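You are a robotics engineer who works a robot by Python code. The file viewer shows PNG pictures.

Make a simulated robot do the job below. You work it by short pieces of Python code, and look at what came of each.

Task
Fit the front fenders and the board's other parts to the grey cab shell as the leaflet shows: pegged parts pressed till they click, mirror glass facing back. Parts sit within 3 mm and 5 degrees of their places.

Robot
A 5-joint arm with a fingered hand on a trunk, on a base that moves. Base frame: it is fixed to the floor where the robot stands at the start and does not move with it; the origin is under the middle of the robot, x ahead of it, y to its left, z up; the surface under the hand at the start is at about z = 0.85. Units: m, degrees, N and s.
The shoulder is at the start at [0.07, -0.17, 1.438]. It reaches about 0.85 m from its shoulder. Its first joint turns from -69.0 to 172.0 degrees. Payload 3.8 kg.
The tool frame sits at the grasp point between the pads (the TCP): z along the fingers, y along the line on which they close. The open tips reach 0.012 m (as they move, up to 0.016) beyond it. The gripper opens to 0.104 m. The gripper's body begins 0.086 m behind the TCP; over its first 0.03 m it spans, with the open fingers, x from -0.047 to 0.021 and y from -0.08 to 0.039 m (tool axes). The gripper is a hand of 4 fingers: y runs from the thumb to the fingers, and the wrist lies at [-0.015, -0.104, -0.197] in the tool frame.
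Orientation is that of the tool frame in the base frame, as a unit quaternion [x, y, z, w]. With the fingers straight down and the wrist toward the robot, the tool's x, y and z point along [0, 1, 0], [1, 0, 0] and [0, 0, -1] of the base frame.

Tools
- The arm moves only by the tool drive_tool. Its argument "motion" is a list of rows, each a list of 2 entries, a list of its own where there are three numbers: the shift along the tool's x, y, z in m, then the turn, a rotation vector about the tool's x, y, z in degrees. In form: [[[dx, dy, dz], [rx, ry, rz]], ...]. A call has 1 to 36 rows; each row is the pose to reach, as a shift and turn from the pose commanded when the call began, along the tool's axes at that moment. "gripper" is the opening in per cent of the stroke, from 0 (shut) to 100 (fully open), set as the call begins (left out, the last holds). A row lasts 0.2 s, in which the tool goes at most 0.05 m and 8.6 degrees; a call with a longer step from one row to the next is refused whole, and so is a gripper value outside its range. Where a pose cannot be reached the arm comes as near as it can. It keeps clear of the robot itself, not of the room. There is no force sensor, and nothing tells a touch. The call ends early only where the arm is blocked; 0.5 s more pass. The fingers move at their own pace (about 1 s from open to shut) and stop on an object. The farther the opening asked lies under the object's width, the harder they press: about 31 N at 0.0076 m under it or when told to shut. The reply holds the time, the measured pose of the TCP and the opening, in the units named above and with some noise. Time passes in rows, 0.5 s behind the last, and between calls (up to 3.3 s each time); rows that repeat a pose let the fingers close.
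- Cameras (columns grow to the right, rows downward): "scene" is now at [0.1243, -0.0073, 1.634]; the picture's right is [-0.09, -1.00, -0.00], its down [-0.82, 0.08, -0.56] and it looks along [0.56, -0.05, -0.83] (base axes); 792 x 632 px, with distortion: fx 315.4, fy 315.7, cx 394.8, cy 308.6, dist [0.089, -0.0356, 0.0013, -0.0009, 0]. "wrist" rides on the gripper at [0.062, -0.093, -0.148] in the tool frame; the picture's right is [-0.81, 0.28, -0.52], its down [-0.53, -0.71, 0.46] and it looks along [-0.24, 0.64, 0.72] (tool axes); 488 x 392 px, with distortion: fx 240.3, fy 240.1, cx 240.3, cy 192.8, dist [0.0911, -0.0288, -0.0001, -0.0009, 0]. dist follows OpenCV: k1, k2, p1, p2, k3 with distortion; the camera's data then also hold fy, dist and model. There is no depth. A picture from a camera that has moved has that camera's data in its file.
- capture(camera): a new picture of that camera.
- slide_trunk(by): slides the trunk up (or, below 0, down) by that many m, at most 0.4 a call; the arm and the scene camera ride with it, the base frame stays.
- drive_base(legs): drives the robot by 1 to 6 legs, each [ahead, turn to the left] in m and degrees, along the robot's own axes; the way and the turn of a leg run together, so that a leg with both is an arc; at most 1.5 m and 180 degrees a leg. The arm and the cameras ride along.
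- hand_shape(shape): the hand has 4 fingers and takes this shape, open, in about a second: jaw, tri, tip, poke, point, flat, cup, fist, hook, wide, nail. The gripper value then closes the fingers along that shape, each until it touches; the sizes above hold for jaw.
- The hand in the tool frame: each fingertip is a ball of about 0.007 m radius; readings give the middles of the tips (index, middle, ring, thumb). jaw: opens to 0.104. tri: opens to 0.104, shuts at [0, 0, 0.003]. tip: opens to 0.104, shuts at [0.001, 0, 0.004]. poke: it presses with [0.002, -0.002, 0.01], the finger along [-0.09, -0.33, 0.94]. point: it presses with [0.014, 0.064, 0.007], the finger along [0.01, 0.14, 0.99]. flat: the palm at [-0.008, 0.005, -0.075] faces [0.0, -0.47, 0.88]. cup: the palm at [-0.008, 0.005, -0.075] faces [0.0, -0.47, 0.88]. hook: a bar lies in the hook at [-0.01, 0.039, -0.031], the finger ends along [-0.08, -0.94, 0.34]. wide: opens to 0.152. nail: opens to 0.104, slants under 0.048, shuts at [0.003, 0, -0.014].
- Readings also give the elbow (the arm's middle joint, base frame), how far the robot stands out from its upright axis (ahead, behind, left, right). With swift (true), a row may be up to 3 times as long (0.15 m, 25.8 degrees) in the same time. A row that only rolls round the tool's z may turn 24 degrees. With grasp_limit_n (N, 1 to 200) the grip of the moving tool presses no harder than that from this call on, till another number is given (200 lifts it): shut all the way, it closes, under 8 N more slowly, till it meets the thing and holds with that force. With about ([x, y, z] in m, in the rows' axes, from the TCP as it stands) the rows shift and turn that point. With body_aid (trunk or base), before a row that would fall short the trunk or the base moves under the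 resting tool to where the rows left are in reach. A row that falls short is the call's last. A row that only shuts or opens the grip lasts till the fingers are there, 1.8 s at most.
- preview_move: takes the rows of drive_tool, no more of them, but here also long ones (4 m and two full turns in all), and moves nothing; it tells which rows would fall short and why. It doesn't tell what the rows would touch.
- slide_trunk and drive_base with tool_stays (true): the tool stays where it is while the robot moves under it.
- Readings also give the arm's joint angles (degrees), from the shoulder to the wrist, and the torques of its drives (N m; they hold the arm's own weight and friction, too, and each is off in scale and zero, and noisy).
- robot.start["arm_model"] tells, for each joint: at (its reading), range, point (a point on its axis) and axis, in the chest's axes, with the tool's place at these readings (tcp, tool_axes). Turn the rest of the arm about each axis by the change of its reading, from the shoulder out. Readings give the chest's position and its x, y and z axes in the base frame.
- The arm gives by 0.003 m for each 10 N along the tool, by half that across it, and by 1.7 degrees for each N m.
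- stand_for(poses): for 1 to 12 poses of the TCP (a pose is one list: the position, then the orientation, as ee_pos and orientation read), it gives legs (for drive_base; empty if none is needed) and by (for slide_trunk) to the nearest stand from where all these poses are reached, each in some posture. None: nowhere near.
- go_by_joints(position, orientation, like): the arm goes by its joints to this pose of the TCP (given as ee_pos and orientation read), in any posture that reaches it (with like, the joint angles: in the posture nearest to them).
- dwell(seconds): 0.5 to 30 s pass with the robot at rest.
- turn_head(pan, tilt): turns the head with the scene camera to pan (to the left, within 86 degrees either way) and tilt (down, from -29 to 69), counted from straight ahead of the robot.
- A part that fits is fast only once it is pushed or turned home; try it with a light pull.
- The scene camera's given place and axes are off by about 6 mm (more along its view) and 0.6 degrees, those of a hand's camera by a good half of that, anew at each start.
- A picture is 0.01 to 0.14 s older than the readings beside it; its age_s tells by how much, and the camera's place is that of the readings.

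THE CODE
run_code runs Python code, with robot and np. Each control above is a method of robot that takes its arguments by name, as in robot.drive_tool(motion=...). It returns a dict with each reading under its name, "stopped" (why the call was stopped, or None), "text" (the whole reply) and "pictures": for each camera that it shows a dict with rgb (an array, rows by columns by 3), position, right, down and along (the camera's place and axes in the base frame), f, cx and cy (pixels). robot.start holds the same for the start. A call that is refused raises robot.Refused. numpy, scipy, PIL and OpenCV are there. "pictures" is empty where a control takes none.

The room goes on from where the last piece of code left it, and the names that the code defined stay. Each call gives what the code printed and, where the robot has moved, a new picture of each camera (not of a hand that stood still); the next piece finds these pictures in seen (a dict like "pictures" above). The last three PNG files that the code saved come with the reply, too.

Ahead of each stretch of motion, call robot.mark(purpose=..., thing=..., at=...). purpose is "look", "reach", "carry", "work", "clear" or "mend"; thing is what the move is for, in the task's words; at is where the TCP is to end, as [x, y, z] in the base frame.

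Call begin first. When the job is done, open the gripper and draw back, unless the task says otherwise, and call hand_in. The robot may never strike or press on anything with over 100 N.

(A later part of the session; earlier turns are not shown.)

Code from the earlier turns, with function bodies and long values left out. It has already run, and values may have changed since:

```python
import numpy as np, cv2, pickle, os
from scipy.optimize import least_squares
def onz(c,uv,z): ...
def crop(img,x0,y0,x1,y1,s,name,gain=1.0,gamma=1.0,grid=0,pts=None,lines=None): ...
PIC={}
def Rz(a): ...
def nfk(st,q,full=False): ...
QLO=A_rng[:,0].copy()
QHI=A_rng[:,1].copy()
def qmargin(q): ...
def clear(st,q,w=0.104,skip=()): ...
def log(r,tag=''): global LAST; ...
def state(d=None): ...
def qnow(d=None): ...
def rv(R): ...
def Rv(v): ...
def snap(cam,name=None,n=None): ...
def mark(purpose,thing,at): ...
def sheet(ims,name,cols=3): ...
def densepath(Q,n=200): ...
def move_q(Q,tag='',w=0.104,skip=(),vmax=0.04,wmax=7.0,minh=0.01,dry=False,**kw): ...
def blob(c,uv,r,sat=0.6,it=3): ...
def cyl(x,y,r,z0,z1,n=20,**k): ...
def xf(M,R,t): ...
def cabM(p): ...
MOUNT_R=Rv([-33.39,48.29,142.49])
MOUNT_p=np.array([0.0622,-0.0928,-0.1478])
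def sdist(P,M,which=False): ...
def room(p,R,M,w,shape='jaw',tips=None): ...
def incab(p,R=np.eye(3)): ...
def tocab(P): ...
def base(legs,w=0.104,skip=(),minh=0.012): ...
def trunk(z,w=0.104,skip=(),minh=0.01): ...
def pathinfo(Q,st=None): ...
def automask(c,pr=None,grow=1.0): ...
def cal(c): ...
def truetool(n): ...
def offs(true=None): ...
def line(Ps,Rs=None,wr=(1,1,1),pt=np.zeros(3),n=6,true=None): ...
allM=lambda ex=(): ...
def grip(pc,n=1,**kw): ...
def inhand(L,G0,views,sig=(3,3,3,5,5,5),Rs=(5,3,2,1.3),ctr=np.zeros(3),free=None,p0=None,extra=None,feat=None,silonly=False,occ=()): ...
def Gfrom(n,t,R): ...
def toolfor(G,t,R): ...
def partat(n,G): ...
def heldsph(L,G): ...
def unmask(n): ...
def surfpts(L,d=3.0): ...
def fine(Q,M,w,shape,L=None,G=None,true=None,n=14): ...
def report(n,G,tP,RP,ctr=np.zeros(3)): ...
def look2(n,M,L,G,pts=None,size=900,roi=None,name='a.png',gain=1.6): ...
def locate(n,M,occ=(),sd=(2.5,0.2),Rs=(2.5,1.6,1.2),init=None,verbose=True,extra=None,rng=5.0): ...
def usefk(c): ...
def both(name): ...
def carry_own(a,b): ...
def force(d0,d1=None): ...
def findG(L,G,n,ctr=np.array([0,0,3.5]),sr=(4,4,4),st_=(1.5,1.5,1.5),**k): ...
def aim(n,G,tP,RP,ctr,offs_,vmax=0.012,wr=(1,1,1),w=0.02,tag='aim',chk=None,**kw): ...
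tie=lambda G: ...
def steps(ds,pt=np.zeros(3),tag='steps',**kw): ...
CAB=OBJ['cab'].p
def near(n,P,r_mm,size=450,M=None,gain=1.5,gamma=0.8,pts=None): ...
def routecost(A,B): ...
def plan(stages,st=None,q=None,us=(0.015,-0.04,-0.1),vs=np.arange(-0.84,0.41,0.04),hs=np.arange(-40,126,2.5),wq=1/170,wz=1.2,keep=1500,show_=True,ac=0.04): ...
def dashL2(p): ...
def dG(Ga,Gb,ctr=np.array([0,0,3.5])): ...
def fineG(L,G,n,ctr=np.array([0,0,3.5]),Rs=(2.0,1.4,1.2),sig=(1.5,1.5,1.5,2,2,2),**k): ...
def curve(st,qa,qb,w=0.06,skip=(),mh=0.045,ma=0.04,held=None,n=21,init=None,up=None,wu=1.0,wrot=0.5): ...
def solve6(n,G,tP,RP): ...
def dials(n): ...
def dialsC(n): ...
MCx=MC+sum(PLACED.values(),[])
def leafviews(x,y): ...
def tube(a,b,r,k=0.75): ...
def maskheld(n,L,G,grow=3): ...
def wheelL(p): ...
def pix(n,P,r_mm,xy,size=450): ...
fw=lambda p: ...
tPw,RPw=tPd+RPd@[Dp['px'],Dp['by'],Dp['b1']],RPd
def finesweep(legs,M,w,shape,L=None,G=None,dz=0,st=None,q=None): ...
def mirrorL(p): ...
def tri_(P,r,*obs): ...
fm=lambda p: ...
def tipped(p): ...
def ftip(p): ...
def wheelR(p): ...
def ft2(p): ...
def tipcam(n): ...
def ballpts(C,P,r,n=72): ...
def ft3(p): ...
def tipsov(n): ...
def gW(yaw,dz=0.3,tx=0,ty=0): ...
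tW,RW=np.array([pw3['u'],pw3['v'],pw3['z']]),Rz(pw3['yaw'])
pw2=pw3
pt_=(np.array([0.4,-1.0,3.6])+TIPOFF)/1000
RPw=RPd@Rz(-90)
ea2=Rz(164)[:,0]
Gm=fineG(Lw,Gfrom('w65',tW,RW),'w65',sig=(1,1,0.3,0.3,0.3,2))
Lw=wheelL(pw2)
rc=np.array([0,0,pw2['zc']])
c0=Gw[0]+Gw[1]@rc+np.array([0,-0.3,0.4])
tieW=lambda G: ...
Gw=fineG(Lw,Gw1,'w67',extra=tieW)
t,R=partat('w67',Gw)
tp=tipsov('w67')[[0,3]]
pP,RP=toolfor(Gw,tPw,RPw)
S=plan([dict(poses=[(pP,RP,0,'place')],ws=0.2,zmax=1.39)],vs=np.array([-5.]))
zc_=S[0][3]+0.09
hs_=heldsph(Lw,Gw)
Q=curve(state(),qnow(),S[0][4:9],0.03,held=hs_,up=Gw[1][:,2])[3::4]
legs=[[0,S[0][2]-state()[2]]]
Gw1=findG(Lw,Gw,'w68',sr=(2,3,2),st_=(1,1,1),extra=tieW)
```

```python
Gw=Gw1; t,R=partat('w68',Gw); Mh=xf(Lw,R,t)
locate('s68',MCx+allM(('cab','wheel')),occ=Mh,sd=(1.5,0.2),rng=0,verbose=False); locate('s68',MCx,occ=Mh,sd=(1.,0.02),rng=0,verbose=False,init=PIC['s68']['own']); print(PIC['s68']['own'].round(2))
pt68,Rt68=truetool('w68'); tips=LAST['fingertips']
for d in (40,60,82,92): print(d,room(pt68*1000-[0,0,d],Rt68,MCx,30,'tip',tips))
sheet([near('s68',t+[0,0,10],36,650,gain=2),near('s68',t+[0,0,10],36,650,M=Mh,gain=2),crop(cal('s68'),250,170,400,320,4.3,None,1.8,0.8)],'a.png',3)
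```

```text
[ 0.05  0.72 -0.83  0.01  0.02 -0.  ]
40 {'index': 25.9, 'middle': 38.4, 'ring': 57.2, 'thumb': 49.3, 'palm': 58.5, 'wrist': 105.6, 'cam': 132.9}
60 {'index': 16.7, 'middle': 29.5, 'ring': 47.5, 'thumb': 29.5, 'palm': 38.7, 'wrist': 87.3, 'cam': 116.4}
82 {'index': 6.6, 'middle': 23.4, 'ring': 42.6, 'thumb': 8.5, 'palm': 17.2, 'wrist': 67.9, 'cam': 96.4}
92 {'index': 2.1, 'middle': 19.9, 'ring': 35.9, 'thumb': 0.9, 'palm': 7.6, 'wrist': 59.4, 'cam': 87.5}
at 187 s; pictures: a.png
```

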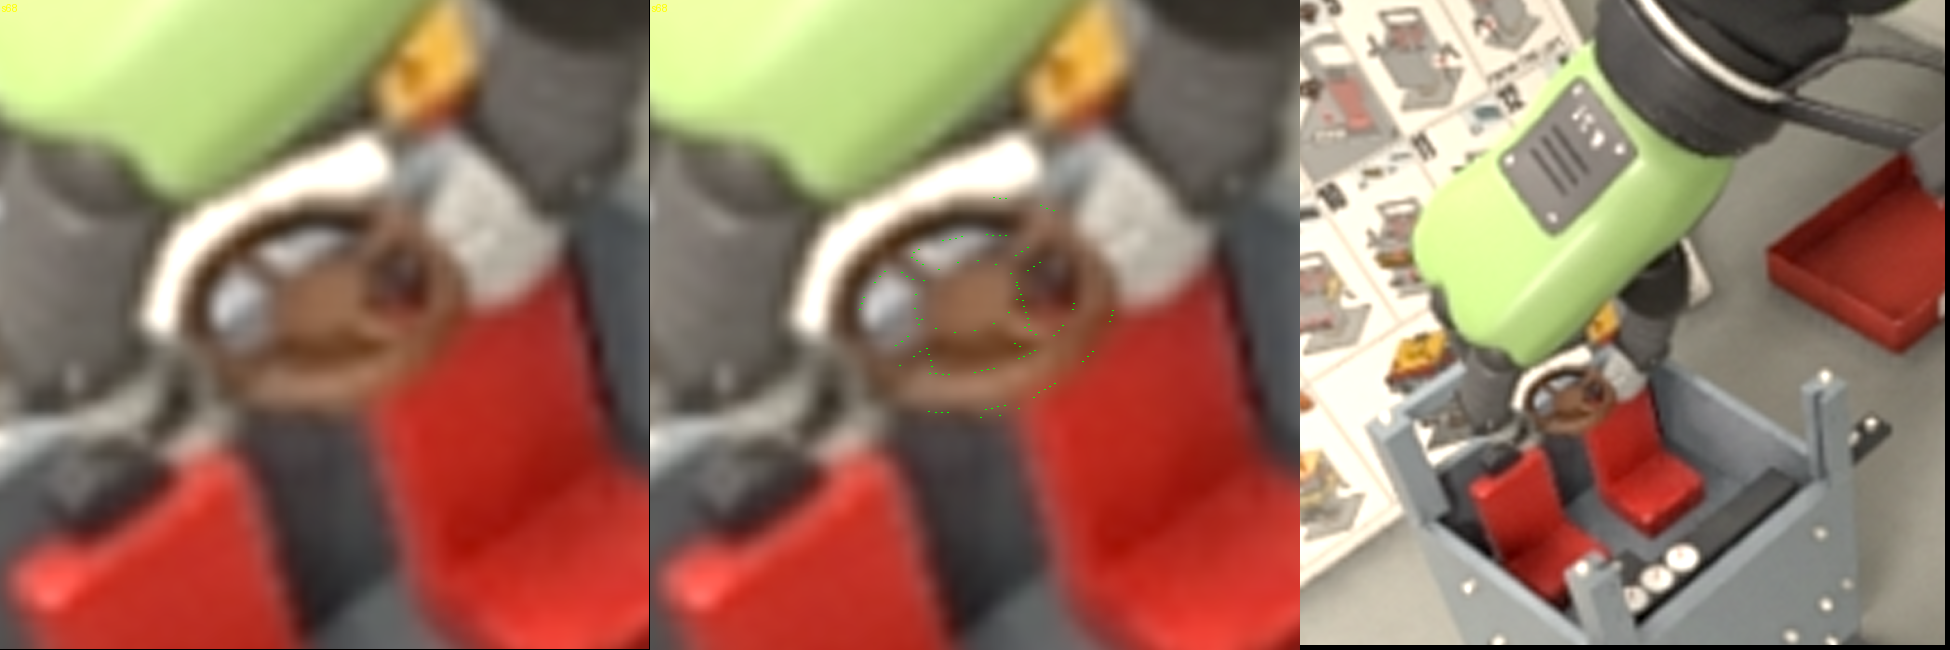

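```python
PIC['s68']['mask'][:]=False
G2=inhand(Lw,Gw,['w68','s68'],ctr=np.array([0,0,3.5]),Rs=(1.6,1.2),sig=(1.5,1.5,1.5,2,2,2)); dG(Gw,G2); Gw=G2; c0=Gw[0]+Gw[1]@rc
e=report('w68',Gw,tPw,RPw)
r=log(robot.slide_trunk(by=-(e[2]-10)/1000),'trunk'); print(r['stopped'],state())
both('69'); Gw1=findG(Lw,Gw,'w69',sr=(1.5,2,1.5),st_=(.7,.7,.7),extra=tieW); maskheld('w69',Lw,Gw1); locate('w69',MCx,init=carry_own('w68','w69'),rng=2.5); unmask('w69'); e=report('w69',Gw1,tPw,RPw); report('w69',Gw,tPw,RPw)
t,R=partat('w69',Gw1); Mh=xf(Lw,R,t); locate('s69',MCx,occ=Mh,sd=(1.,0.02),rng=0,verbose=False,init=PIC['s68']['own'])
sheet([near('w69',tPw+[0,0,15],40,650,gain=2.4),near('w69',tPw+[0,0,15],40,650,M=MCx+Mh,gain=2.4),near('s69',tPw+[0,0,25],70,650,M=MCx+Mh,gain=2)],'a.png',3)
```

```text
tx=0.12(0.14) ty=-0.20(0.20) tz=-0.35(0.31) rx=0.27(0.58) ry=-0.07(0.45) rz=0.01(0.84)
   w68:n109/0.25 s68:n58/0.51
   change in hand: at ctr [ 0.1 -0.2 -0.3] deg [ 0.3 -0.1  0. ]
w68 part off its place (part axes): mm [ 0.39  0.09 92.44] deg [ 0.15 -0.77  1.64]
None [ 0.0193 -0.2759 -5.0146  1.2283]
tx=-0.17(0.18) ty=-0.16(0.25) tz=0.25(0.38) rx=-1.30(0.87) ry=1.48(0.60) rz=-1.92(1.27)
   w69:n102/0.24
   change in hand: at ctr [0.3 0.3 0.1] deg [-1.4  0.7 -3.5]
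w69 n 2163 mad 0.33 true-cam [ 0.3 -0.9 -0.3] [-0.04 -0.1   0.03] true-ee [ 0.9  2.  -1. ] true-fk [ 0.3 -0.9 -0.3]
w69 part off its place (part axes): mm [-1.05 -0.58 10.75] deg [-0.57 -0.54  5.39]
w69 part off its place (part axes): mm [-0.61 -0.16 10.91] deg [ 0.13 -0.85  1.64]
at 189 s; pictures: scene, wrist, a.png
```

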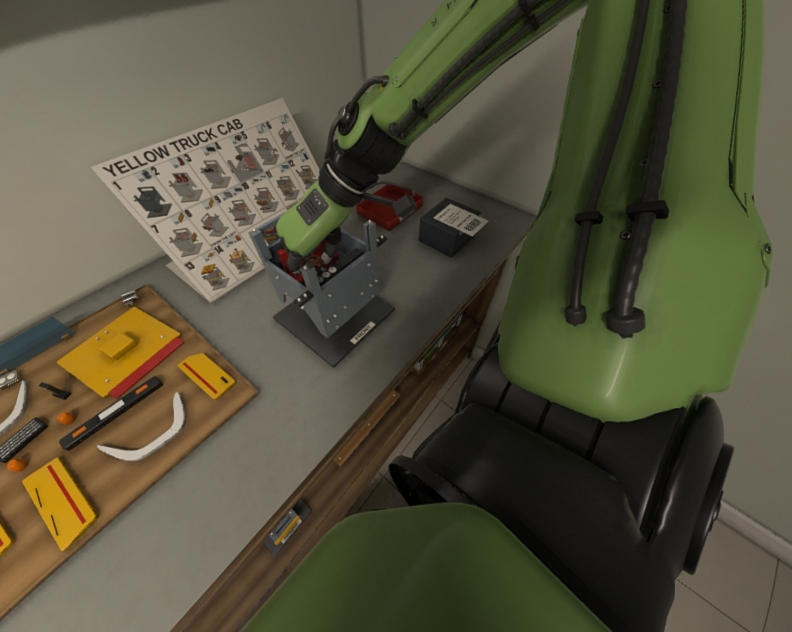

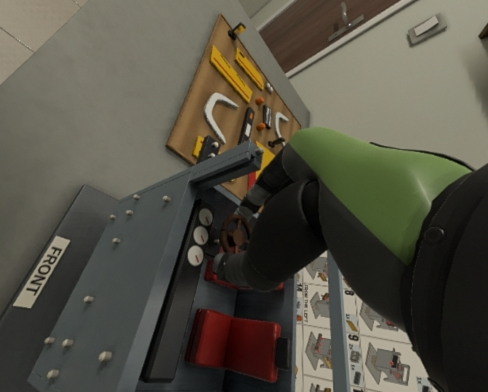

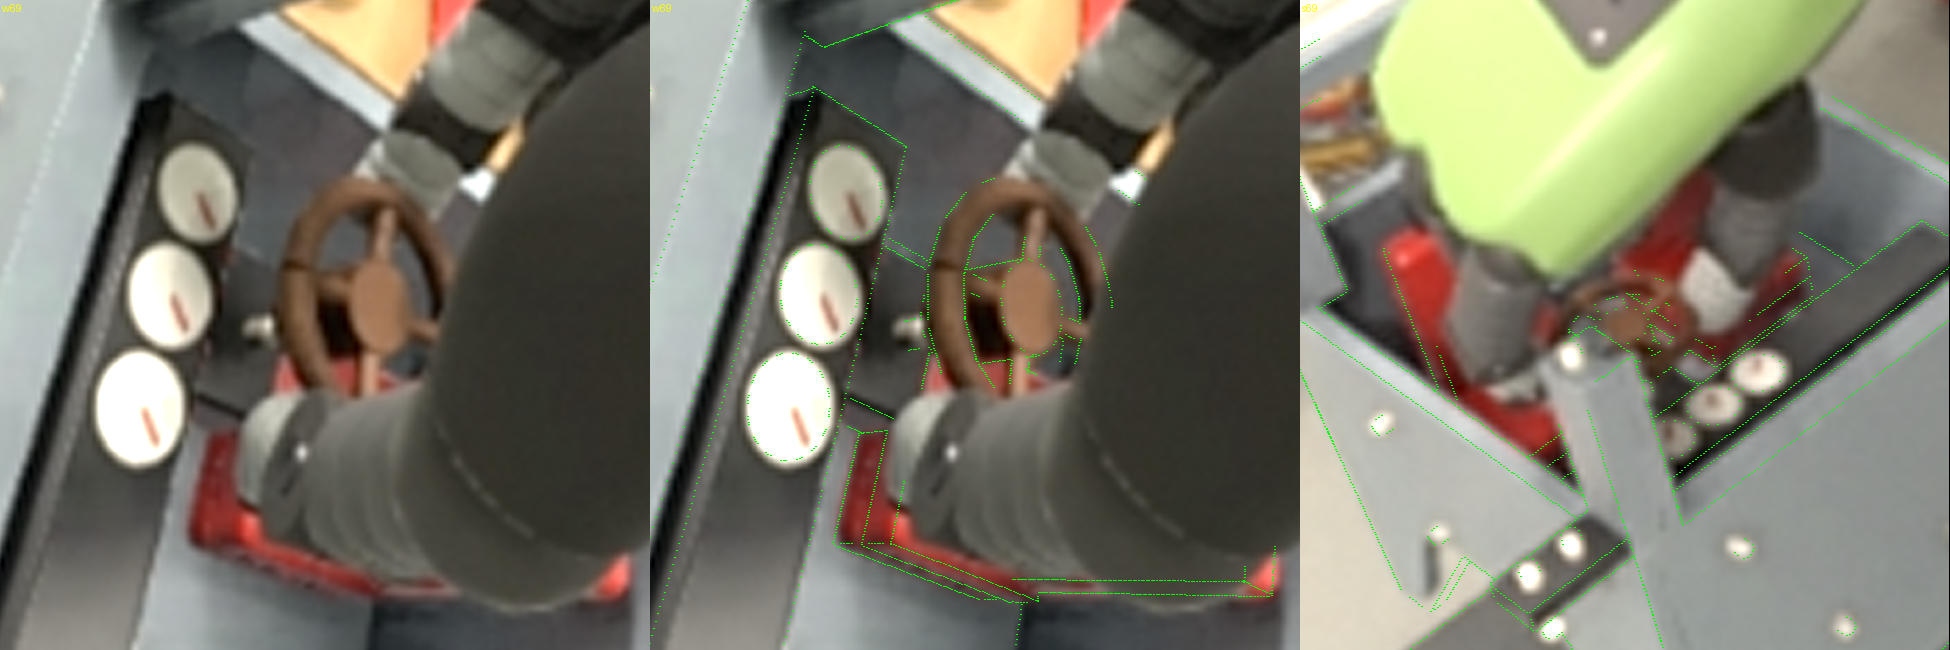

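```python
P=tPw+[0,0,15]; zr=(t+R@rc)[2]/1000
sp=tocab(onz(cal('w69'),[pix('w69',P,40,q,650) for q in ((387,210),(367,392),(438,335),(322,285))],zr)*1000); a1=np.degrees(np.arctan2(*(sp[0]-sp[1])[[1,0]]))-90; a2=np.degrees(np.arctan2(*(sp[2]-sp[3])[[1,0]])); print(a1,a2)
spin=0.65*a1+0.35*a2
pg=blob(cal('w69'),pix('w69',P,40,(261,327),650),3.0); print(tocab(onz(cal('w69'),pg[0],(tPw[2]+3.3)/1000)*1000),tocab(tPw))
# set the held frame's spin to the measured one
Gm=(0.5*(Gw[0]+Gw1[0]),Rv(0.5*rv(Gw1[1]@Gw[1].T))@Gw[1]); t,R=partat('w69',Gm); cur=rv(RPw.T@R)[2]; Gw=(Gm[0],Gm[1]@Rz(spin-cur)); e=report('w69',Gw,tPw,RPw)
tr=truetool('w69'); Ps=[toolfor(Gw,tPw+[0,0,z_],RPw)[0] for z_ in (6.5,2.0)]; RT=RPw@Gw[1].T
Q=line(Ps,[RT]*2,pt=Gw[0]/1000,true=tr,n=3); fine(Q,MCx,30,'tip',true=tr,n=6)
```

```text
5.189598901753499 5.718150845528813
[[  46.4408   32.7012 1021.5925]] [  47.7935   32.024  1018.2925]
w69 part off its place (part axes): mm [-0.83 -0.37 10.83] deg [-0.23 -0.69  5.37]
orientation left over (tool axes) [-0.48  0.91 -0.43]
room {'index': 6.7, 'middle': 23.3, 'ring': 38.5, 'thumb': 0.8, 'palm': 11.3, 'wrist': 61.0, 'cam': 91.3}
at 189 s; pictures: none, as the robot has not moved
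```

```python
Pp=tPw+[0,0,2.5]
def fpeg(p): return [cyl(0,0,2.15,-0.5,4.8,n=12,rho=0.9,smooth=100,t=incab([p['x'],p['y'],p['z']])[0])]
for n in ('w54','w55','w68','w69'): unmask(n)
Mp=fpeg(dict(x=47.79,y=32.02,z=1018.3))
sheet([near(n,Pp,9,400,gain=2.5) for n in ('w54','w55','w68','w69')]+[near(n,Pp,9,400,gain=2.5,M=Mp) for n in ('w54','w55','w68','w69')],'a.png',4)
```

```text
at 189 s; pictures: a.png
```

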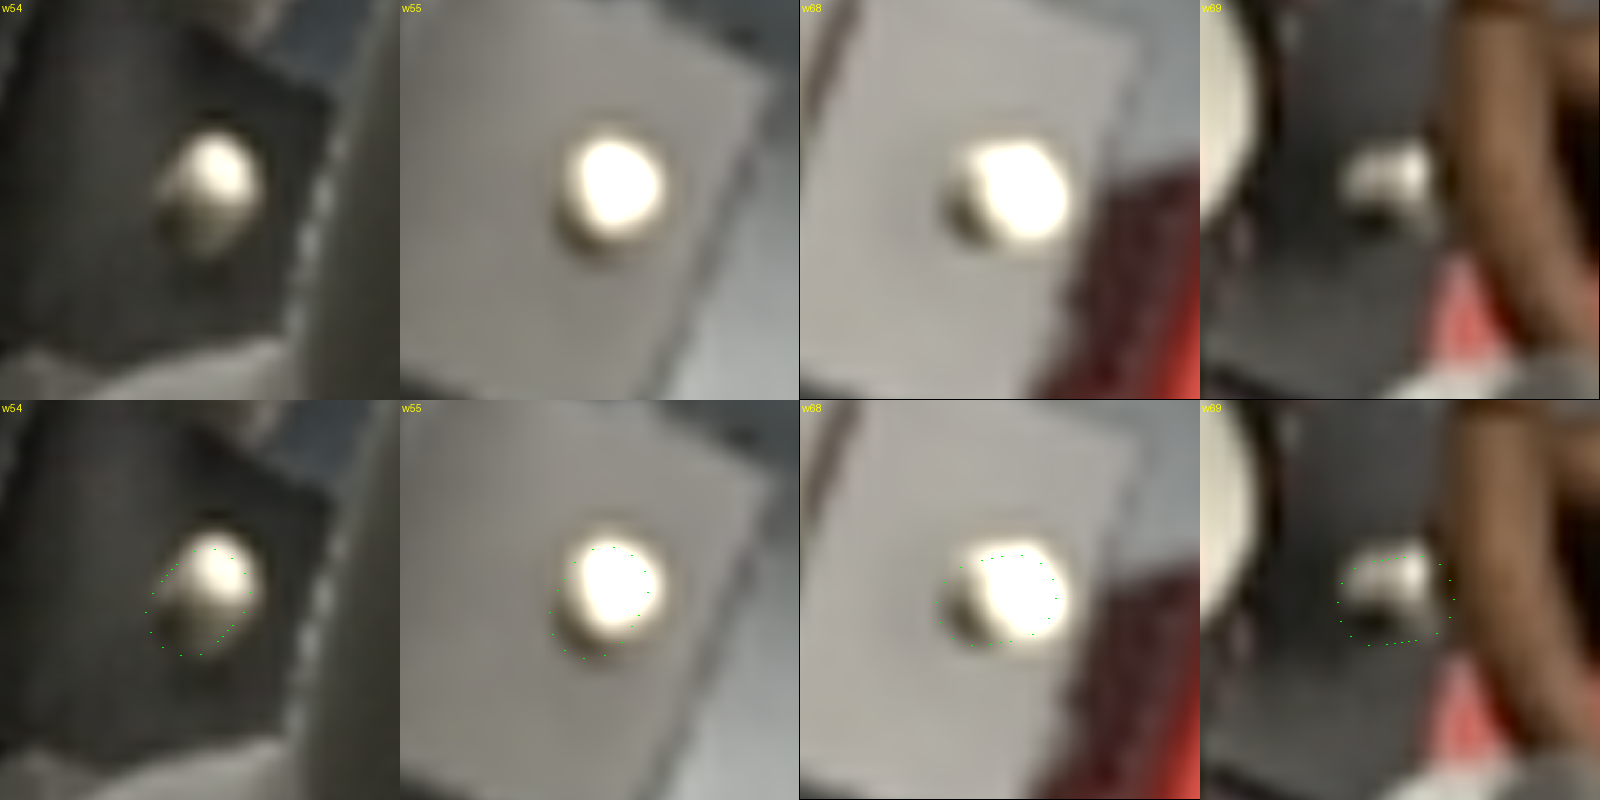

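```python
RPw1=RPw@Rz(1.2); d0=LAST; mark('work','steering wheel',toolfor(Gw,tPw,RPw1)[0])
aim('w69',Gw,tPw,RPw1,np.zeros(3),[(0,0,7),(0,0,2.0)],vmax=0.003); print(force(d0))
both('70'); Gw1=findG(Lw,Gw,'w70',sr=(2,3,1),st_=(.7,.7,.7),extra=tieW); maskheld('w70',Lw,Gw1); locate('w70',MCx,init=carry_own('w69','w70'),rng=2.5); unmask('w70'); e=report('w70',Gw1,tPw,RPw); report('w70',Gw,tPw,RPw)
t,R=partat('w70',Gw1); Mh=xf(Lw,R,t)
sheet([near('w69',partat('w69',Gw)[0]+[0,0,8],36,650,gain=2.4),near('w70',partat('w70',Gw)[0]+[0,0,8],36,650,gain=2.4),near('w70',tPw+[0,0,10],36,650,M=MCx+Mh,gain=2.4)],'a.png',3)
```

```text
orientation left over (tool axes) [-0.23  0.43 -0.2 ]
5 rows {'hand': 0.174, 'at': 0.99, 'arm': 0.094, 'self': 0.246, 'qm': 12.7} every row is in reach
t 190.2 stop None | st [ 0.0195 -0.2764 -5.0146  1.2283] q [-28.2 133.  119.2  16.6  66.4] 
  tcp [ 0.4675 -0.5652  1.0355] y [ 0.2942  0.9557 -0.0096] z [ 0.3138 -0.1061 -0.9435] w 0.017 tip
[-1.6 -1.6  1.2]
tx=1.08(0.25) ty=0.61(0.33) tz=0.11(0.41) rx=0.26(1.72) ry=-4.79(1.45) rz=-0.75(1.79)
   w70:n32/0.60
   change in hand: at ctr [-0.2 -1.   0.6] deg [ -0.5 -12.5  -1.1]
w70 n 1979 mad 0.34 true-cam [ 0.6 -1.  -0.4] [-0.04 -0.07 -0.01] true-ee [ 0.9  1.4 -1.2] true-fk [ 0.6 -1.  -0.4]
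w70 part off its place (part axes): mm [3.27 3.18 0.15] deg [11.54 -3.28  2.84]
w70 part off its place (part axes): mm [1.52 0.53 0.43] deg [-0.38  0.29  1.51]
at 191 s; pictures: scene, wrist, a.png
```

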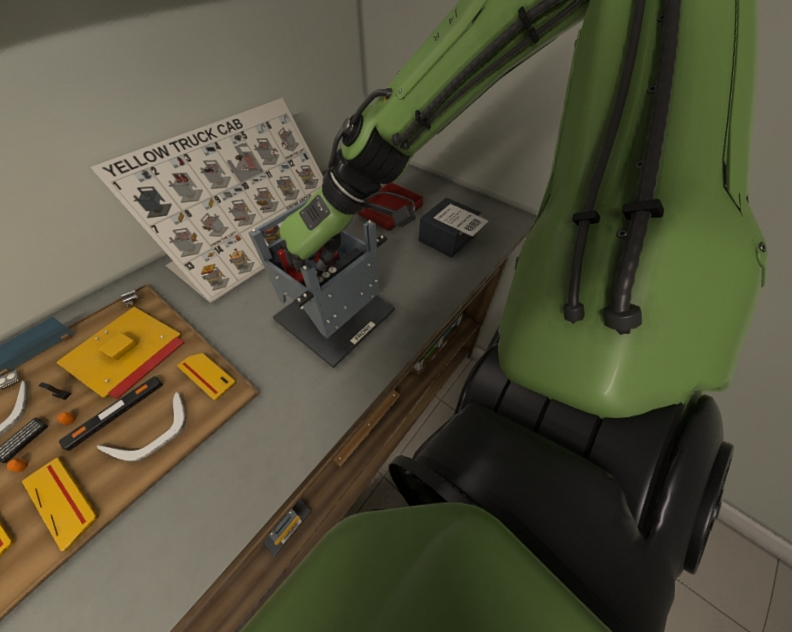

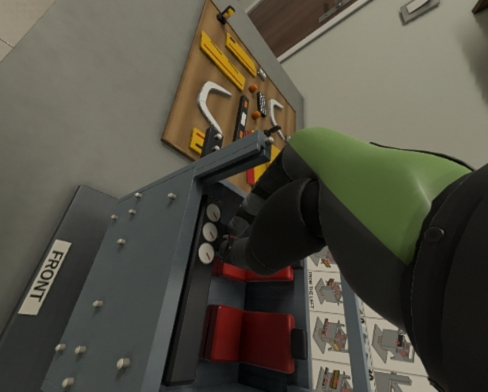

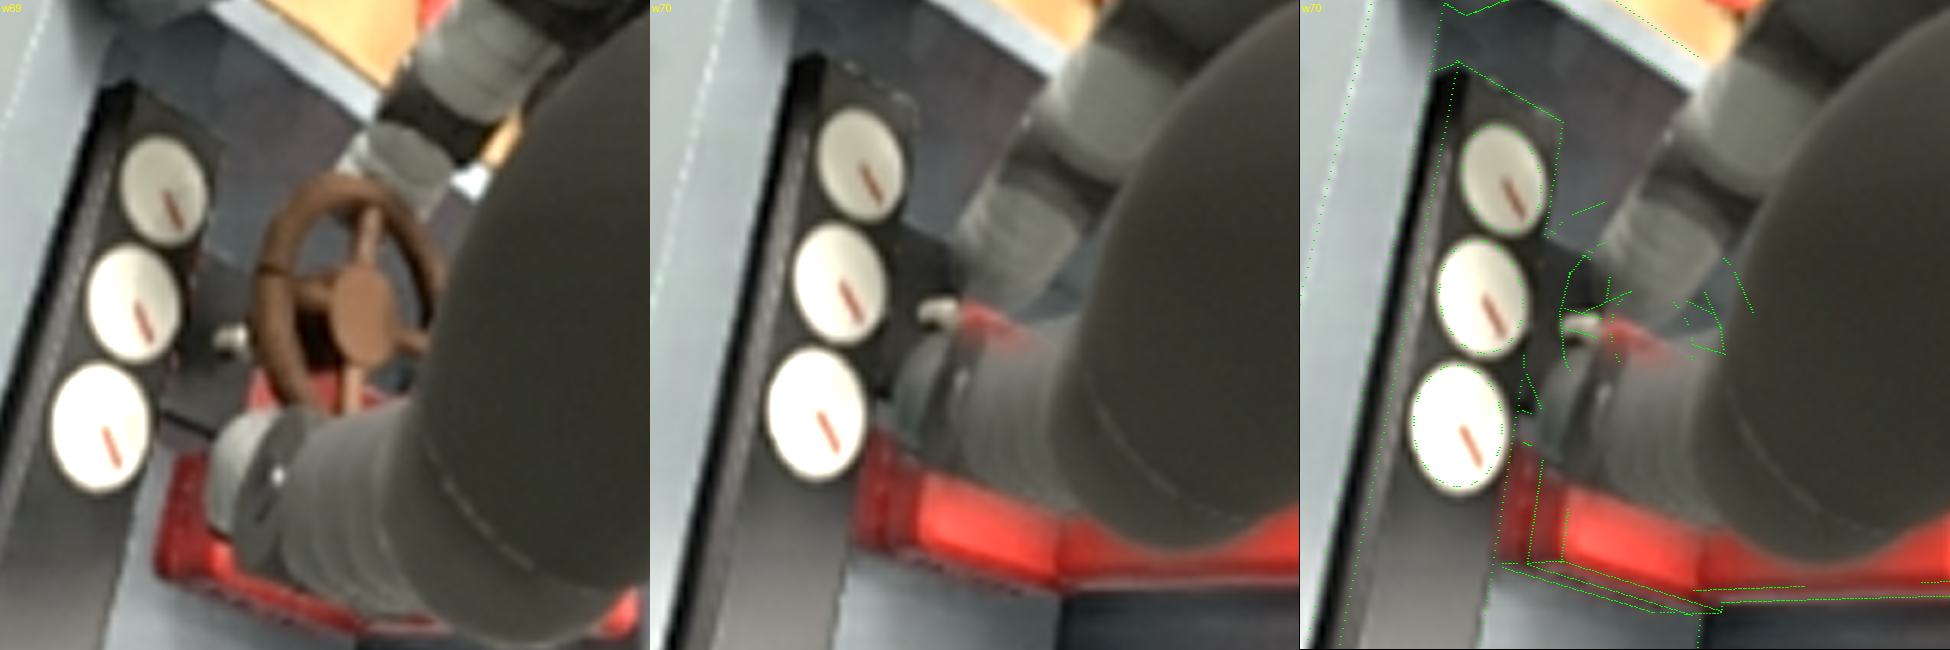

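```python
both('71'); 
crop(PIC['s71'],0,60,560,632,2.2,'a.png',1.5,0.8); crop(PIC['w71'],0,0,488,392,2.6,'b.png',1.8,0.8)
sheet([crop(PIC[n],230,180,420,370,4.5,None,1.8,0.8) for n in ('s69','s71')],'c.png',2)
```

```text
at 191 s; pictures: a.png, b.png, c.png
```

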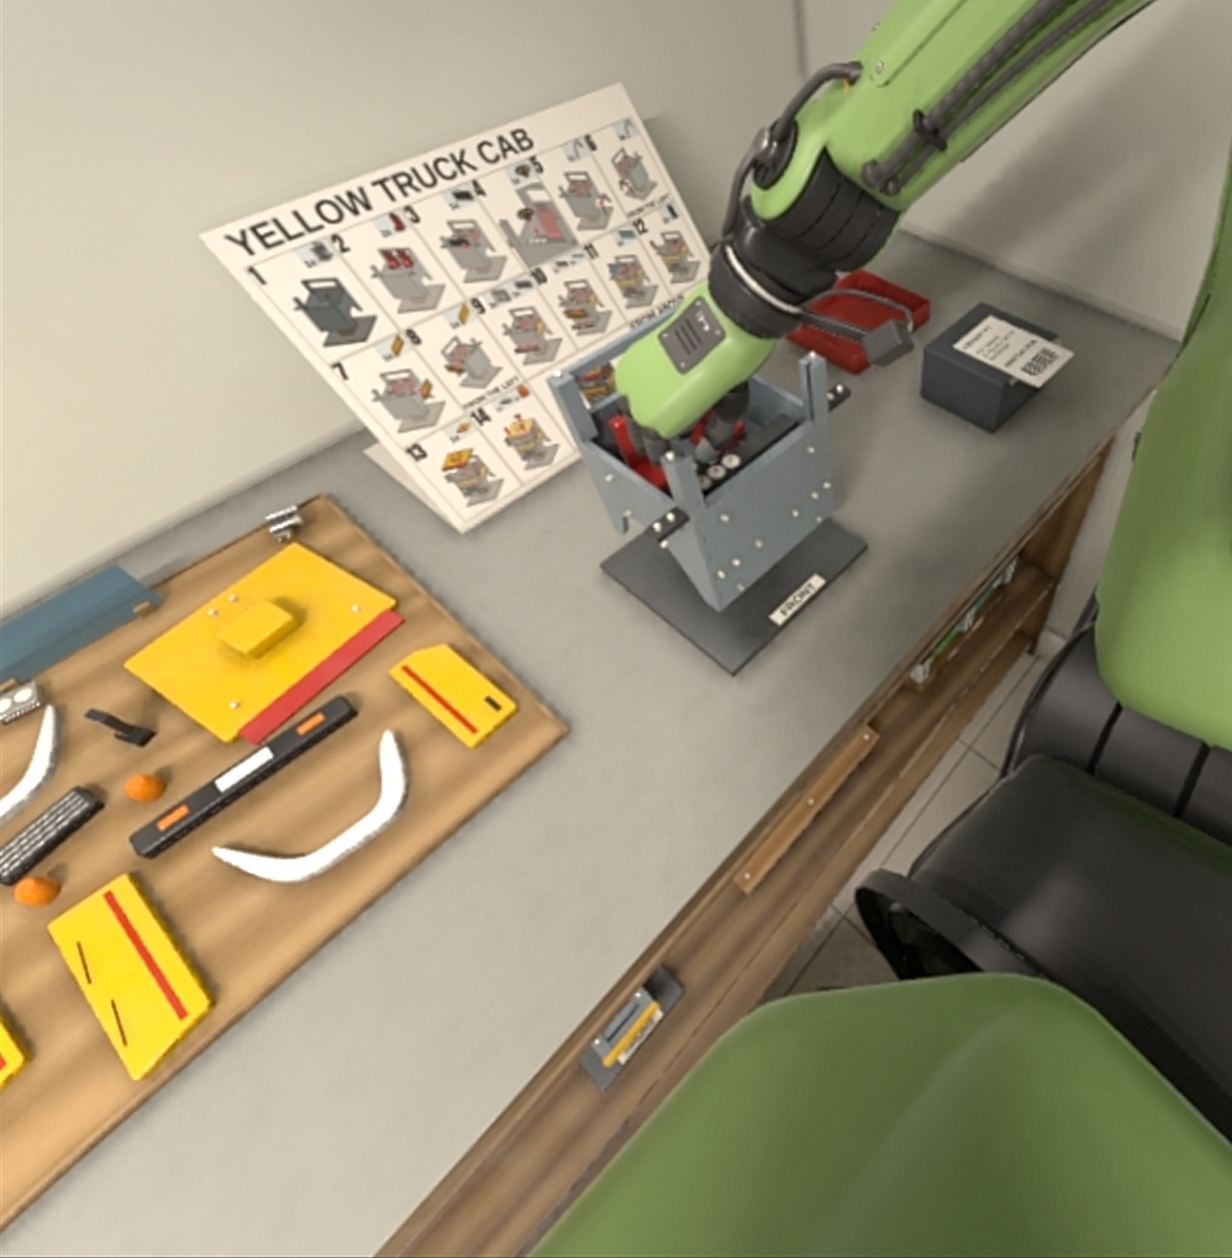

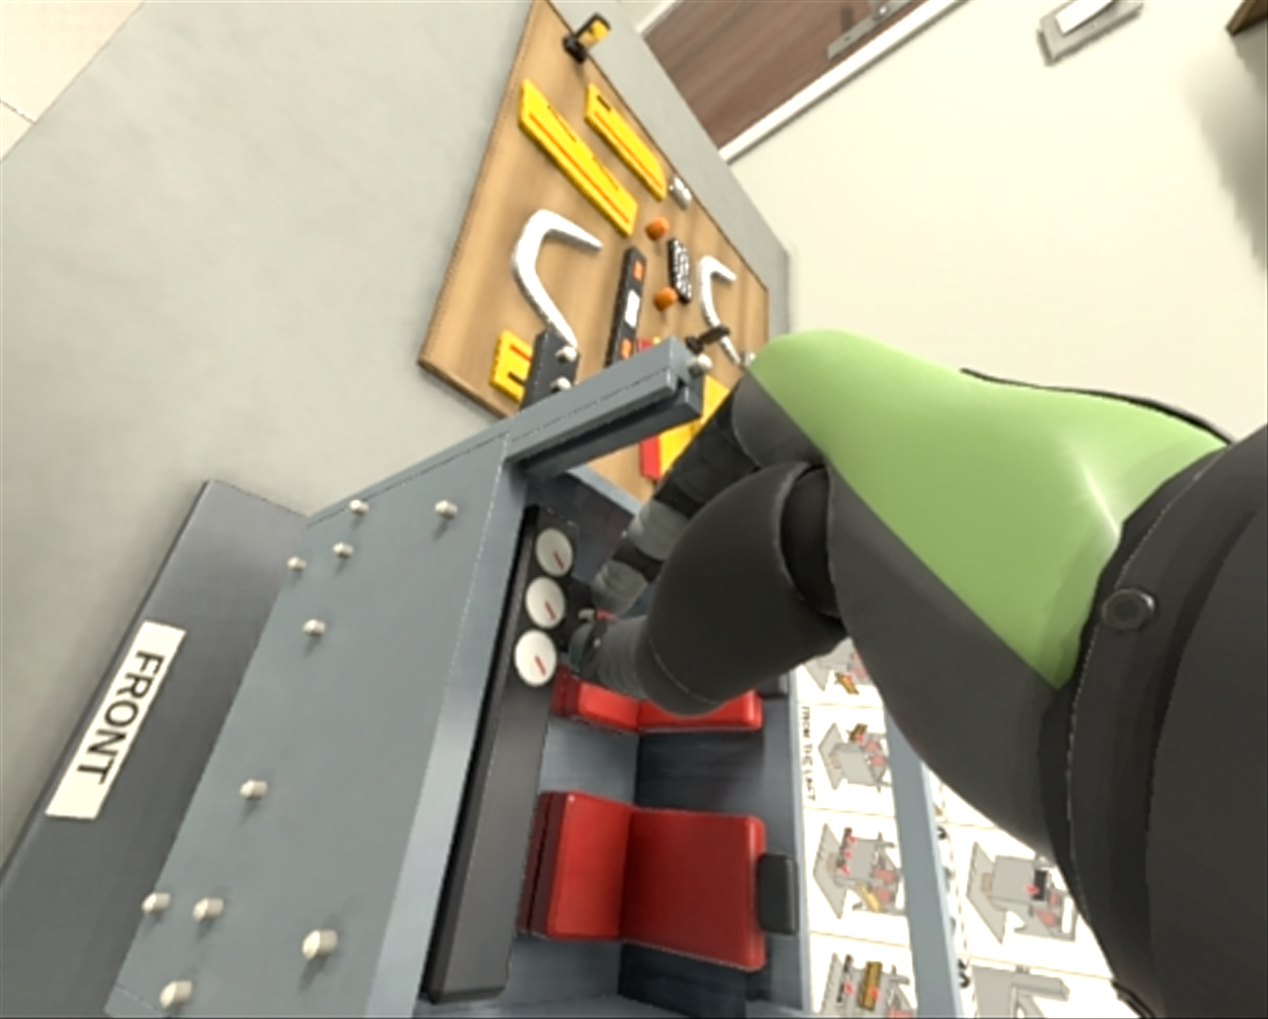

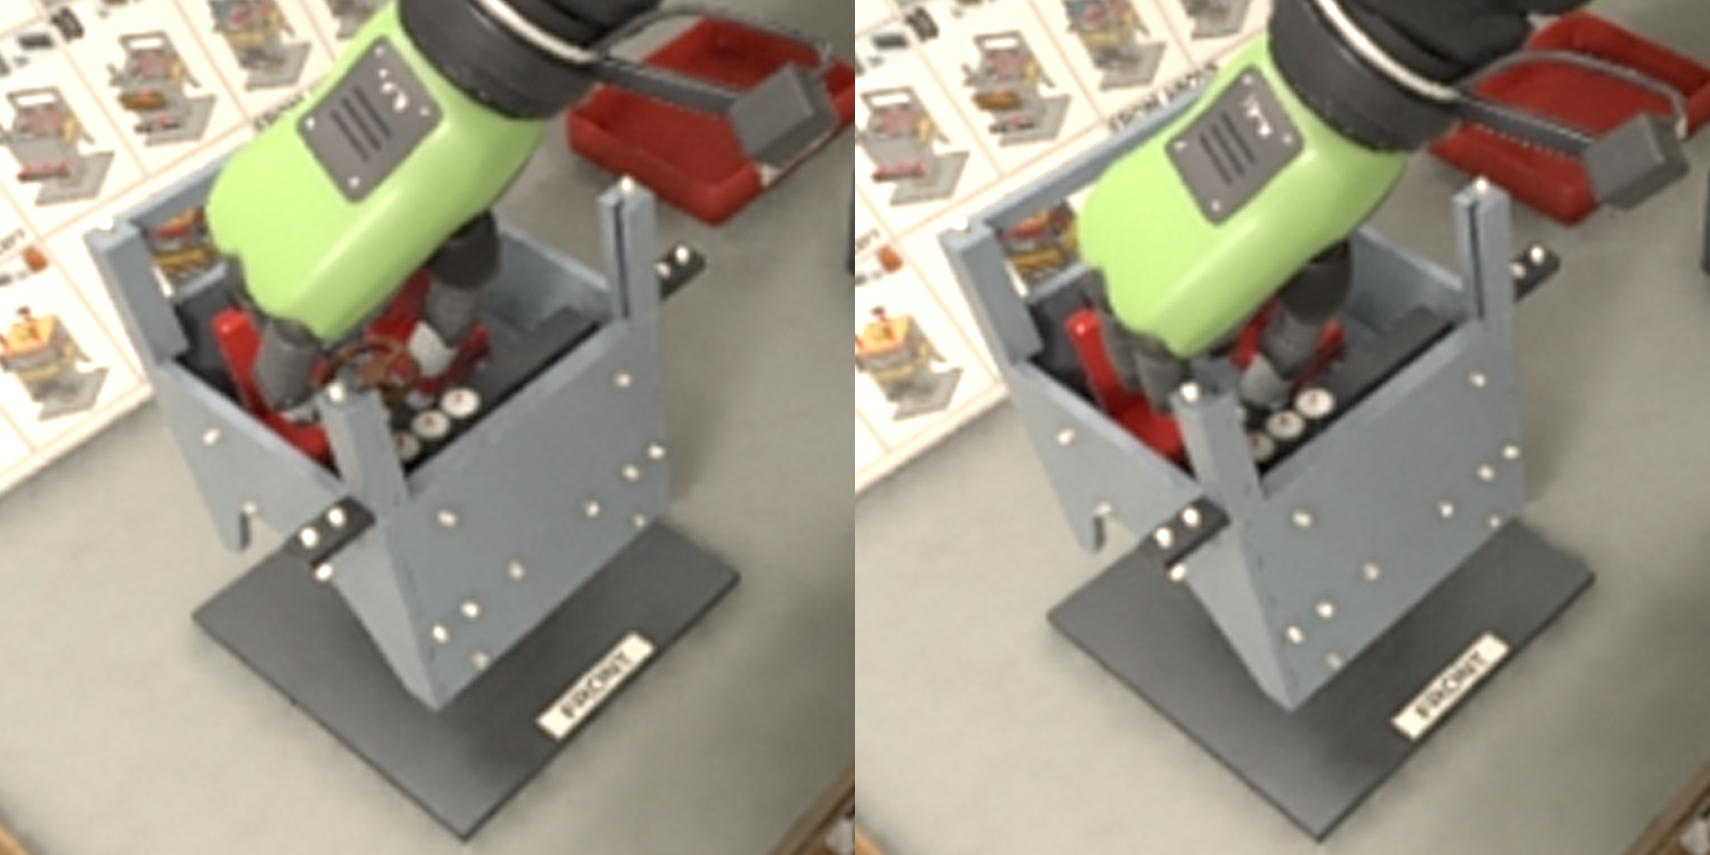

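```python
locate('w71',MCx,init=carry_own('w69','w71'),rng=2.5); tr=truetool('w71'); st=state()
# posture that puts the camera over the gap between dashboard and seats
best=None; rng=np.random.default_rng(0); Qs=qnow()+rng.normal(size=(40000,5))*[8,6,14,22,14]; Qs=Qs[qmargin(Qs)>6]; P,R=nfk(np.broadcast_to(st,(len(Qs),4)),Qs)
camp=P+R@MOUNT_p; tg=incab([58,25,975])[0]/1000; dloc=np.einsum('nji,nj->ni',R,tg-camp)@MOUNT_R; px_=dloc[:,:2]/dloc[:,2:]*240+[240,193]
cc=tocab(camp*1000); cost=((cc[:,0]-62)/12)**2+((cc[:,1]+5)/30)**2+((px_[:,0]-150)/40)**2+((px_[:,1]-280)/50)**2+((P[:,2]-1.105)/0.008)**2+(np.linalg.norm(Qs-qnow(),axis=1)/40)**2
i=cost.argmin(); ql=Qs[i]; print(ql,cc[i],px_[i],P[i],cost[i])
Q=line([tr[0]+[0.003,-0.002,0.03],tr[0]+[0.012,-0.005,0.06]],true=tr,n=2)+[ql]; r=fine(Q,MCx,2,'tip',true=tr,n=25); assert min(r.values())>0.5
mark('mend','steering wheel',P[i]); move_q(Q,'look in',w=0.01,skip=('cab',),vmax=0.03); both('72'); locate('w72',MCx)
crop(PIC['w72'],0,100,330,392,3.6,'a.png',2.4,0.8);
```

```text
w71 n 2043 mad 0.36 true-cam [ 0.5 -1.  -0.4] [-0.05 -0.06 -0.01] true-ee [ 0.9  1.4 -1.2] true-fk [ 0.5 -1.  -0.4]
[-33.6802 138.5478  88.144   32.6417 109.7547] [  17.3298  -75.3159 1237.9394] [ 59.6964 209.5175] [ 0.5534 -0.6759  1.0938] 30.370392521621955
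orientation left over (tool axes) [-0.97  1.27 -0.65]
room {'index': -1.9, 'middle': 23.4, 'ring': 37.3, 'thumb': 3.6, 'palm': 9.5, 'wrist': 58.8, 'cam': 88.7}
Traceback (most recent call last):
  File "code160", line 7, in <module>
    Q=line([tr[0]+[0.003,-0.002,0.03],tr[0]+[0.012,-0.005,0.06]],true=tr,n=2)+[ql]; r=fine(Q,MCx,2,'tip',true=tr,n=25); assert min(r.values())>0.5
                                                                                                                               ^^^^^^^^^^^^^^^^^^^
AssertionError
at 191 s; pictures: none, as the robot has not moved
```

```python
def viewq(tg,want,st=None,q0=None,zmin=1.10,pixw=(150,280),sig=(15,40,40),wq=1/60,freez=False):
    st=state() if st is None else st; q0=qnow() if q0 is None else q0
    def f(x):
        s=st.copy()
        if freez: s[3]=x[5]/100
        q=x[:5]; P,R=nfk(s,q); cp=P+R@MOUNT_p; d=(tg/1000-cp)@R@MOUNT_R; px_=d[:2]/d[2]*240+[240,193]; h,a=clear(s,q,0.02)
        f.out=(tocab(cp*1000).round(0),px_.round(0),P.round(3),round(float(h),3))
        return np.r_[(tocab(cp*1000)-want)/sig,(px_-pixw)/[40,50],max(0,0.015-h)/0.002,wq*(q-q0),np.maximum(0,7-np.minimum(q-QLO,QHI-q)),(s[3]-st[3])/0.15]
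    best=min((least_squares(f,np.r_[q0+d,st[3]*100][:5+freez]) for d in ([0,0,0,0,0],[0,5,-20,30,0],[0,-5,-20,30,30],[0,-10,-10,40,-20])),key=lambda o:o.cost); f(best.x); print(best.x.round(1),f.out,round(best.cost,1)); return best.x
tgv=incab([58,25,975])[0]
viewq(tgv,np.array([60,0,1220])); viewq(tgv,np.array([60,0,1220]),freez=True);
```

```text
[-30.1 140.2  93.   27.1 149. ] (array([  48.,  -30., 1283.]), array([121., 342.]), array([ 0.56 , -0.633,  1.122]), 0.015) 3.9
[-37.4 140.2  95.6  20.8 147.3 130.2] (array([  49.,  -24., 1293.]), array([132., 320.]), array([ 0.549, -0.632,  1.126]), 0.015) 3.7
at 191 s; pictures: none, as the robot has not moved
```

```python
ql=viewq(tgv,np.array([45,-30,1225]),pixw=(100,260),sig=(20,40,25),wq=1/35)
Q=line([tr[0]+[0.003,-0.002,0.025],tr[0]+[0.012,-0.008,0.055]],true=tr,n=2)+[ql]; r=fine(Q[1:],MCx,2,'tip',true=tr,n=30); r=fine(Q,cabM(CAB),2,'tip',true=tr,n=30); assert min(r.values())>6
mark('mend','steering wheel',nfk(state(),ql)[0]); move_q(Q,'look in',w=0.01,skip=('cab',),vmax=0.03); both('72'); locate('w72',MCx)
crop(PIC['w72'],0,100,330,392,3.6,'a.png',2.4,0.8);
```

```text
[-29.2 140.1  94.1  26.8 119.5] (array([  17.,  -41., 1260.]), array([ 63., 269.]), array([ 0.556, -0.646,  1.118]), 0.015) 3.9
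orientation left over (tool axes) [-1.31  1.65 -0.83]
room {'index': 0.5, 'middle': 23.4, 'ring': 37.3, 'thumb': 3.6, 'palm': 9.5, 'wrist': 58.8, 'cam': 88.7}
room {'index': 5.1, 'middle': 23.3, 'ring': 37.2, 'thumb': 22.1, 'palm': 12.0, 'wrist': 58.7, 'cam': 88.6}
Traceback (most recent call last):
  File "code162", line 2, in <module>
    Q=line([tr[0]+[0.003,-0.002,0.025],tr[0]+[0.012,-0.008,0.055]],true=tr,n=2)+[ql]; r=fine(Q[1:],MCx,2,'tip',true=tr,n=30); r=fine(Q,cabM(CAB),2,'tip',true=tr,n=30); assert min(r.values())>6
                                                                                                                                                                               ^^^^^^^^^^^^^^^^^
AssertionError
at 191 s; pictures: none, as the robot has not moved
```

```python
src='''
def okpath(Q,M,w,shape,L=None,G=None,true=None,n=24,margin=3.0,pm=None,tips=None,check=True):
    """fine clearance along a joint path; it may start in a tight spot but not get tighter than margin"""
    st,q0,dp,dR=offs(true); QQ=densepath([q0]+list(Q),n); SP=None if L is None else surfpts(L)@G[1].T+G[0]; rows=[]
    for q in QQ:
        p,R=nfk(st,q); p=(p+dp)*1000; R=dR@R; r=room(p,R,M,w,shape,tips)
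        if SP is not None: r['part']=round(float(sdist(p+SP@R.T,M).min()),1)
        rows.append(r)
    out={k:(min(r[k] for r in rows),round(int(np.argmin([r[k] for r in rows]))/(n-1),2)) for k in rows[0]}; print('room',{k:v for k,v in out.items() if v[0]<25},'qm',qmargin(QQ).min().round(1))
    bad=[k for k in out if out[k][0]<min(margin if k!='part' or pm is None else pm,rows[0][k]-0.5)]
    if check: assert not bad and qmargin(QQ).min()>min(2,qmargin(q0)-0.2),bad
    return out
'''
open('/workdir/lib29.py','w').write(src); exec(src)
okpath(Q,MCx,2,'tip',true=tr,margin=6)
mark('mend','steering wheel',nfk(state(),ql)[0]); move_q(Q,'look in',w=0.01,skip=('cab',),vmax=0.03); both('72'); locate('w72',MCx)
crop(PIC['w72'],0,100,330,392,3.6,'a.png',2.4,0.8);
```

```text
room {'index': (0.5, 0.0), 'middle': (23.4, 0.0), 'thumb': (3.6, 0.0), 'palm': (9.5, 0.0)} qm 6.9
11 rows {'hand': 0.173, 'at': 0.0, 'arm': 0.093, 'self': 0.233, 'qm': 6.9} every row is in reach
t 193.7 stop None | st [ 0.0196 -0.2775 -5.0146  1.2274] q [-29.  140.1  94.1  27.  119.6] 
  tcp [ 0.5565 -0.6471  1.1199] y [0.8972 0.4375 0.0606] z [ 0.0564  0.0226 -0.9982] w 0.0 tip
w72 n 1825 mad 0.33 true-cam [ 0.1 -1.5 -0.7] [ 0.05 -0.07  0.04] true-ee [-0.3 -1.3 -2.5] true-fk [ 0.1 -1.5 -0.7]
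at 194 s; pictures: scene, wrist, a.png
```

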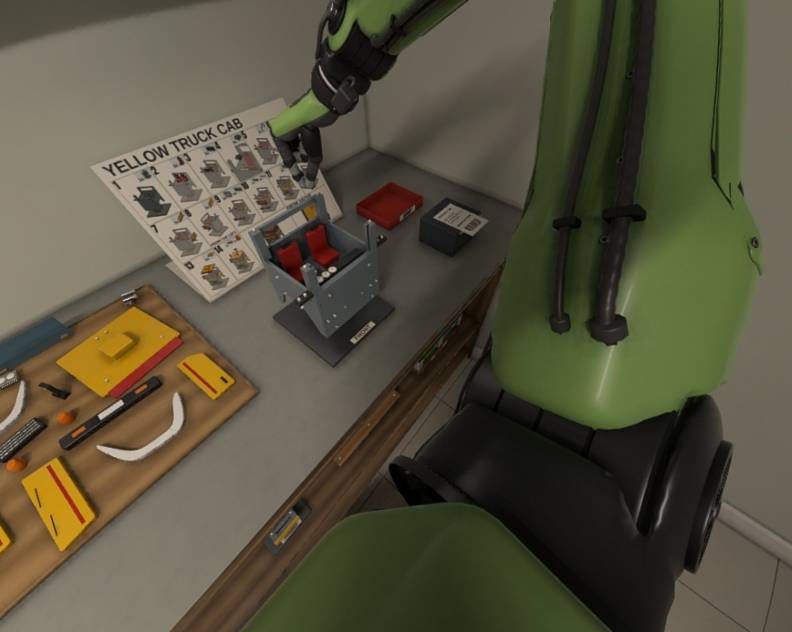

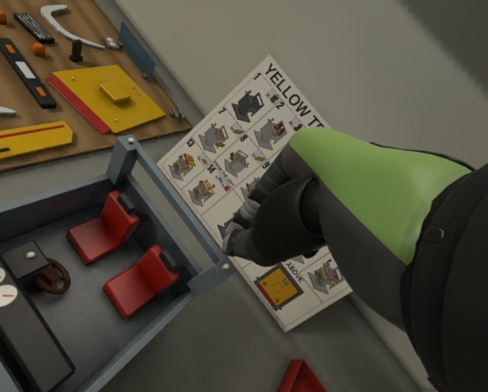

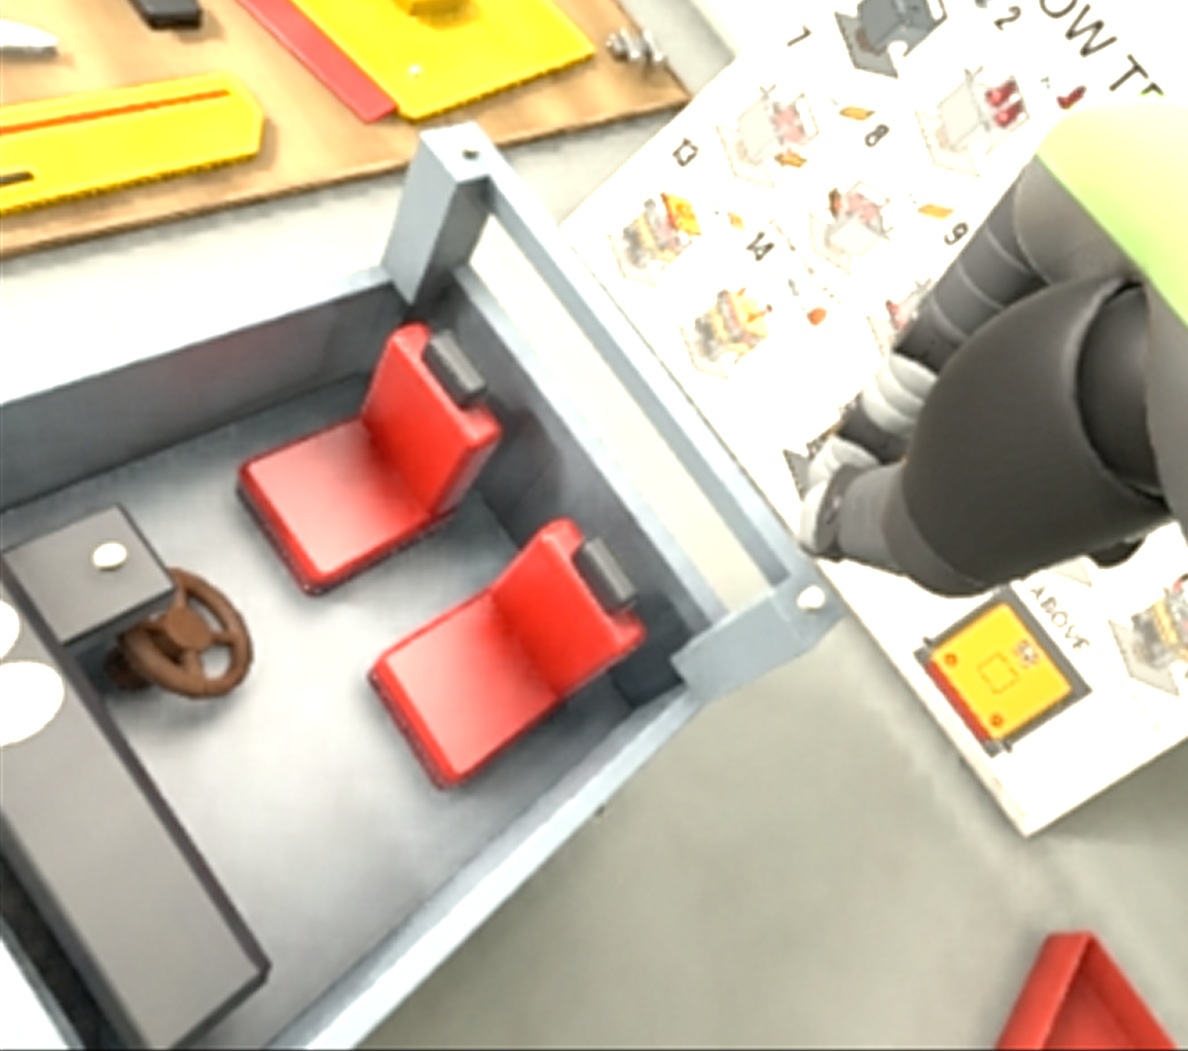

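```python
w=snap('wrist','w73',16); usefk(w); automask(w); locate('w73',MCx,init=PIC['w72']['own'],rng=0)
Pq=onz(cal('w73'),[[52,276]],0.986)[0]*1000; print(tocab(Pq))
sheet([near(n,Pq,30,700,gain=2.6) for n in ('w72','w73')],'a.png',2)
```

```text
w73 n 1827 mad 0.33 true-cam [ 0.1 -1.5 -0.7] [ 0.06 -0.08  0.04] true-ee [-0.3 -1.3 -2.4] true-fk [ 0.1 -1.5 -0.7]
[ 56.1593  18.0162 986.    ]
at 194 s; pictures: a.png
```

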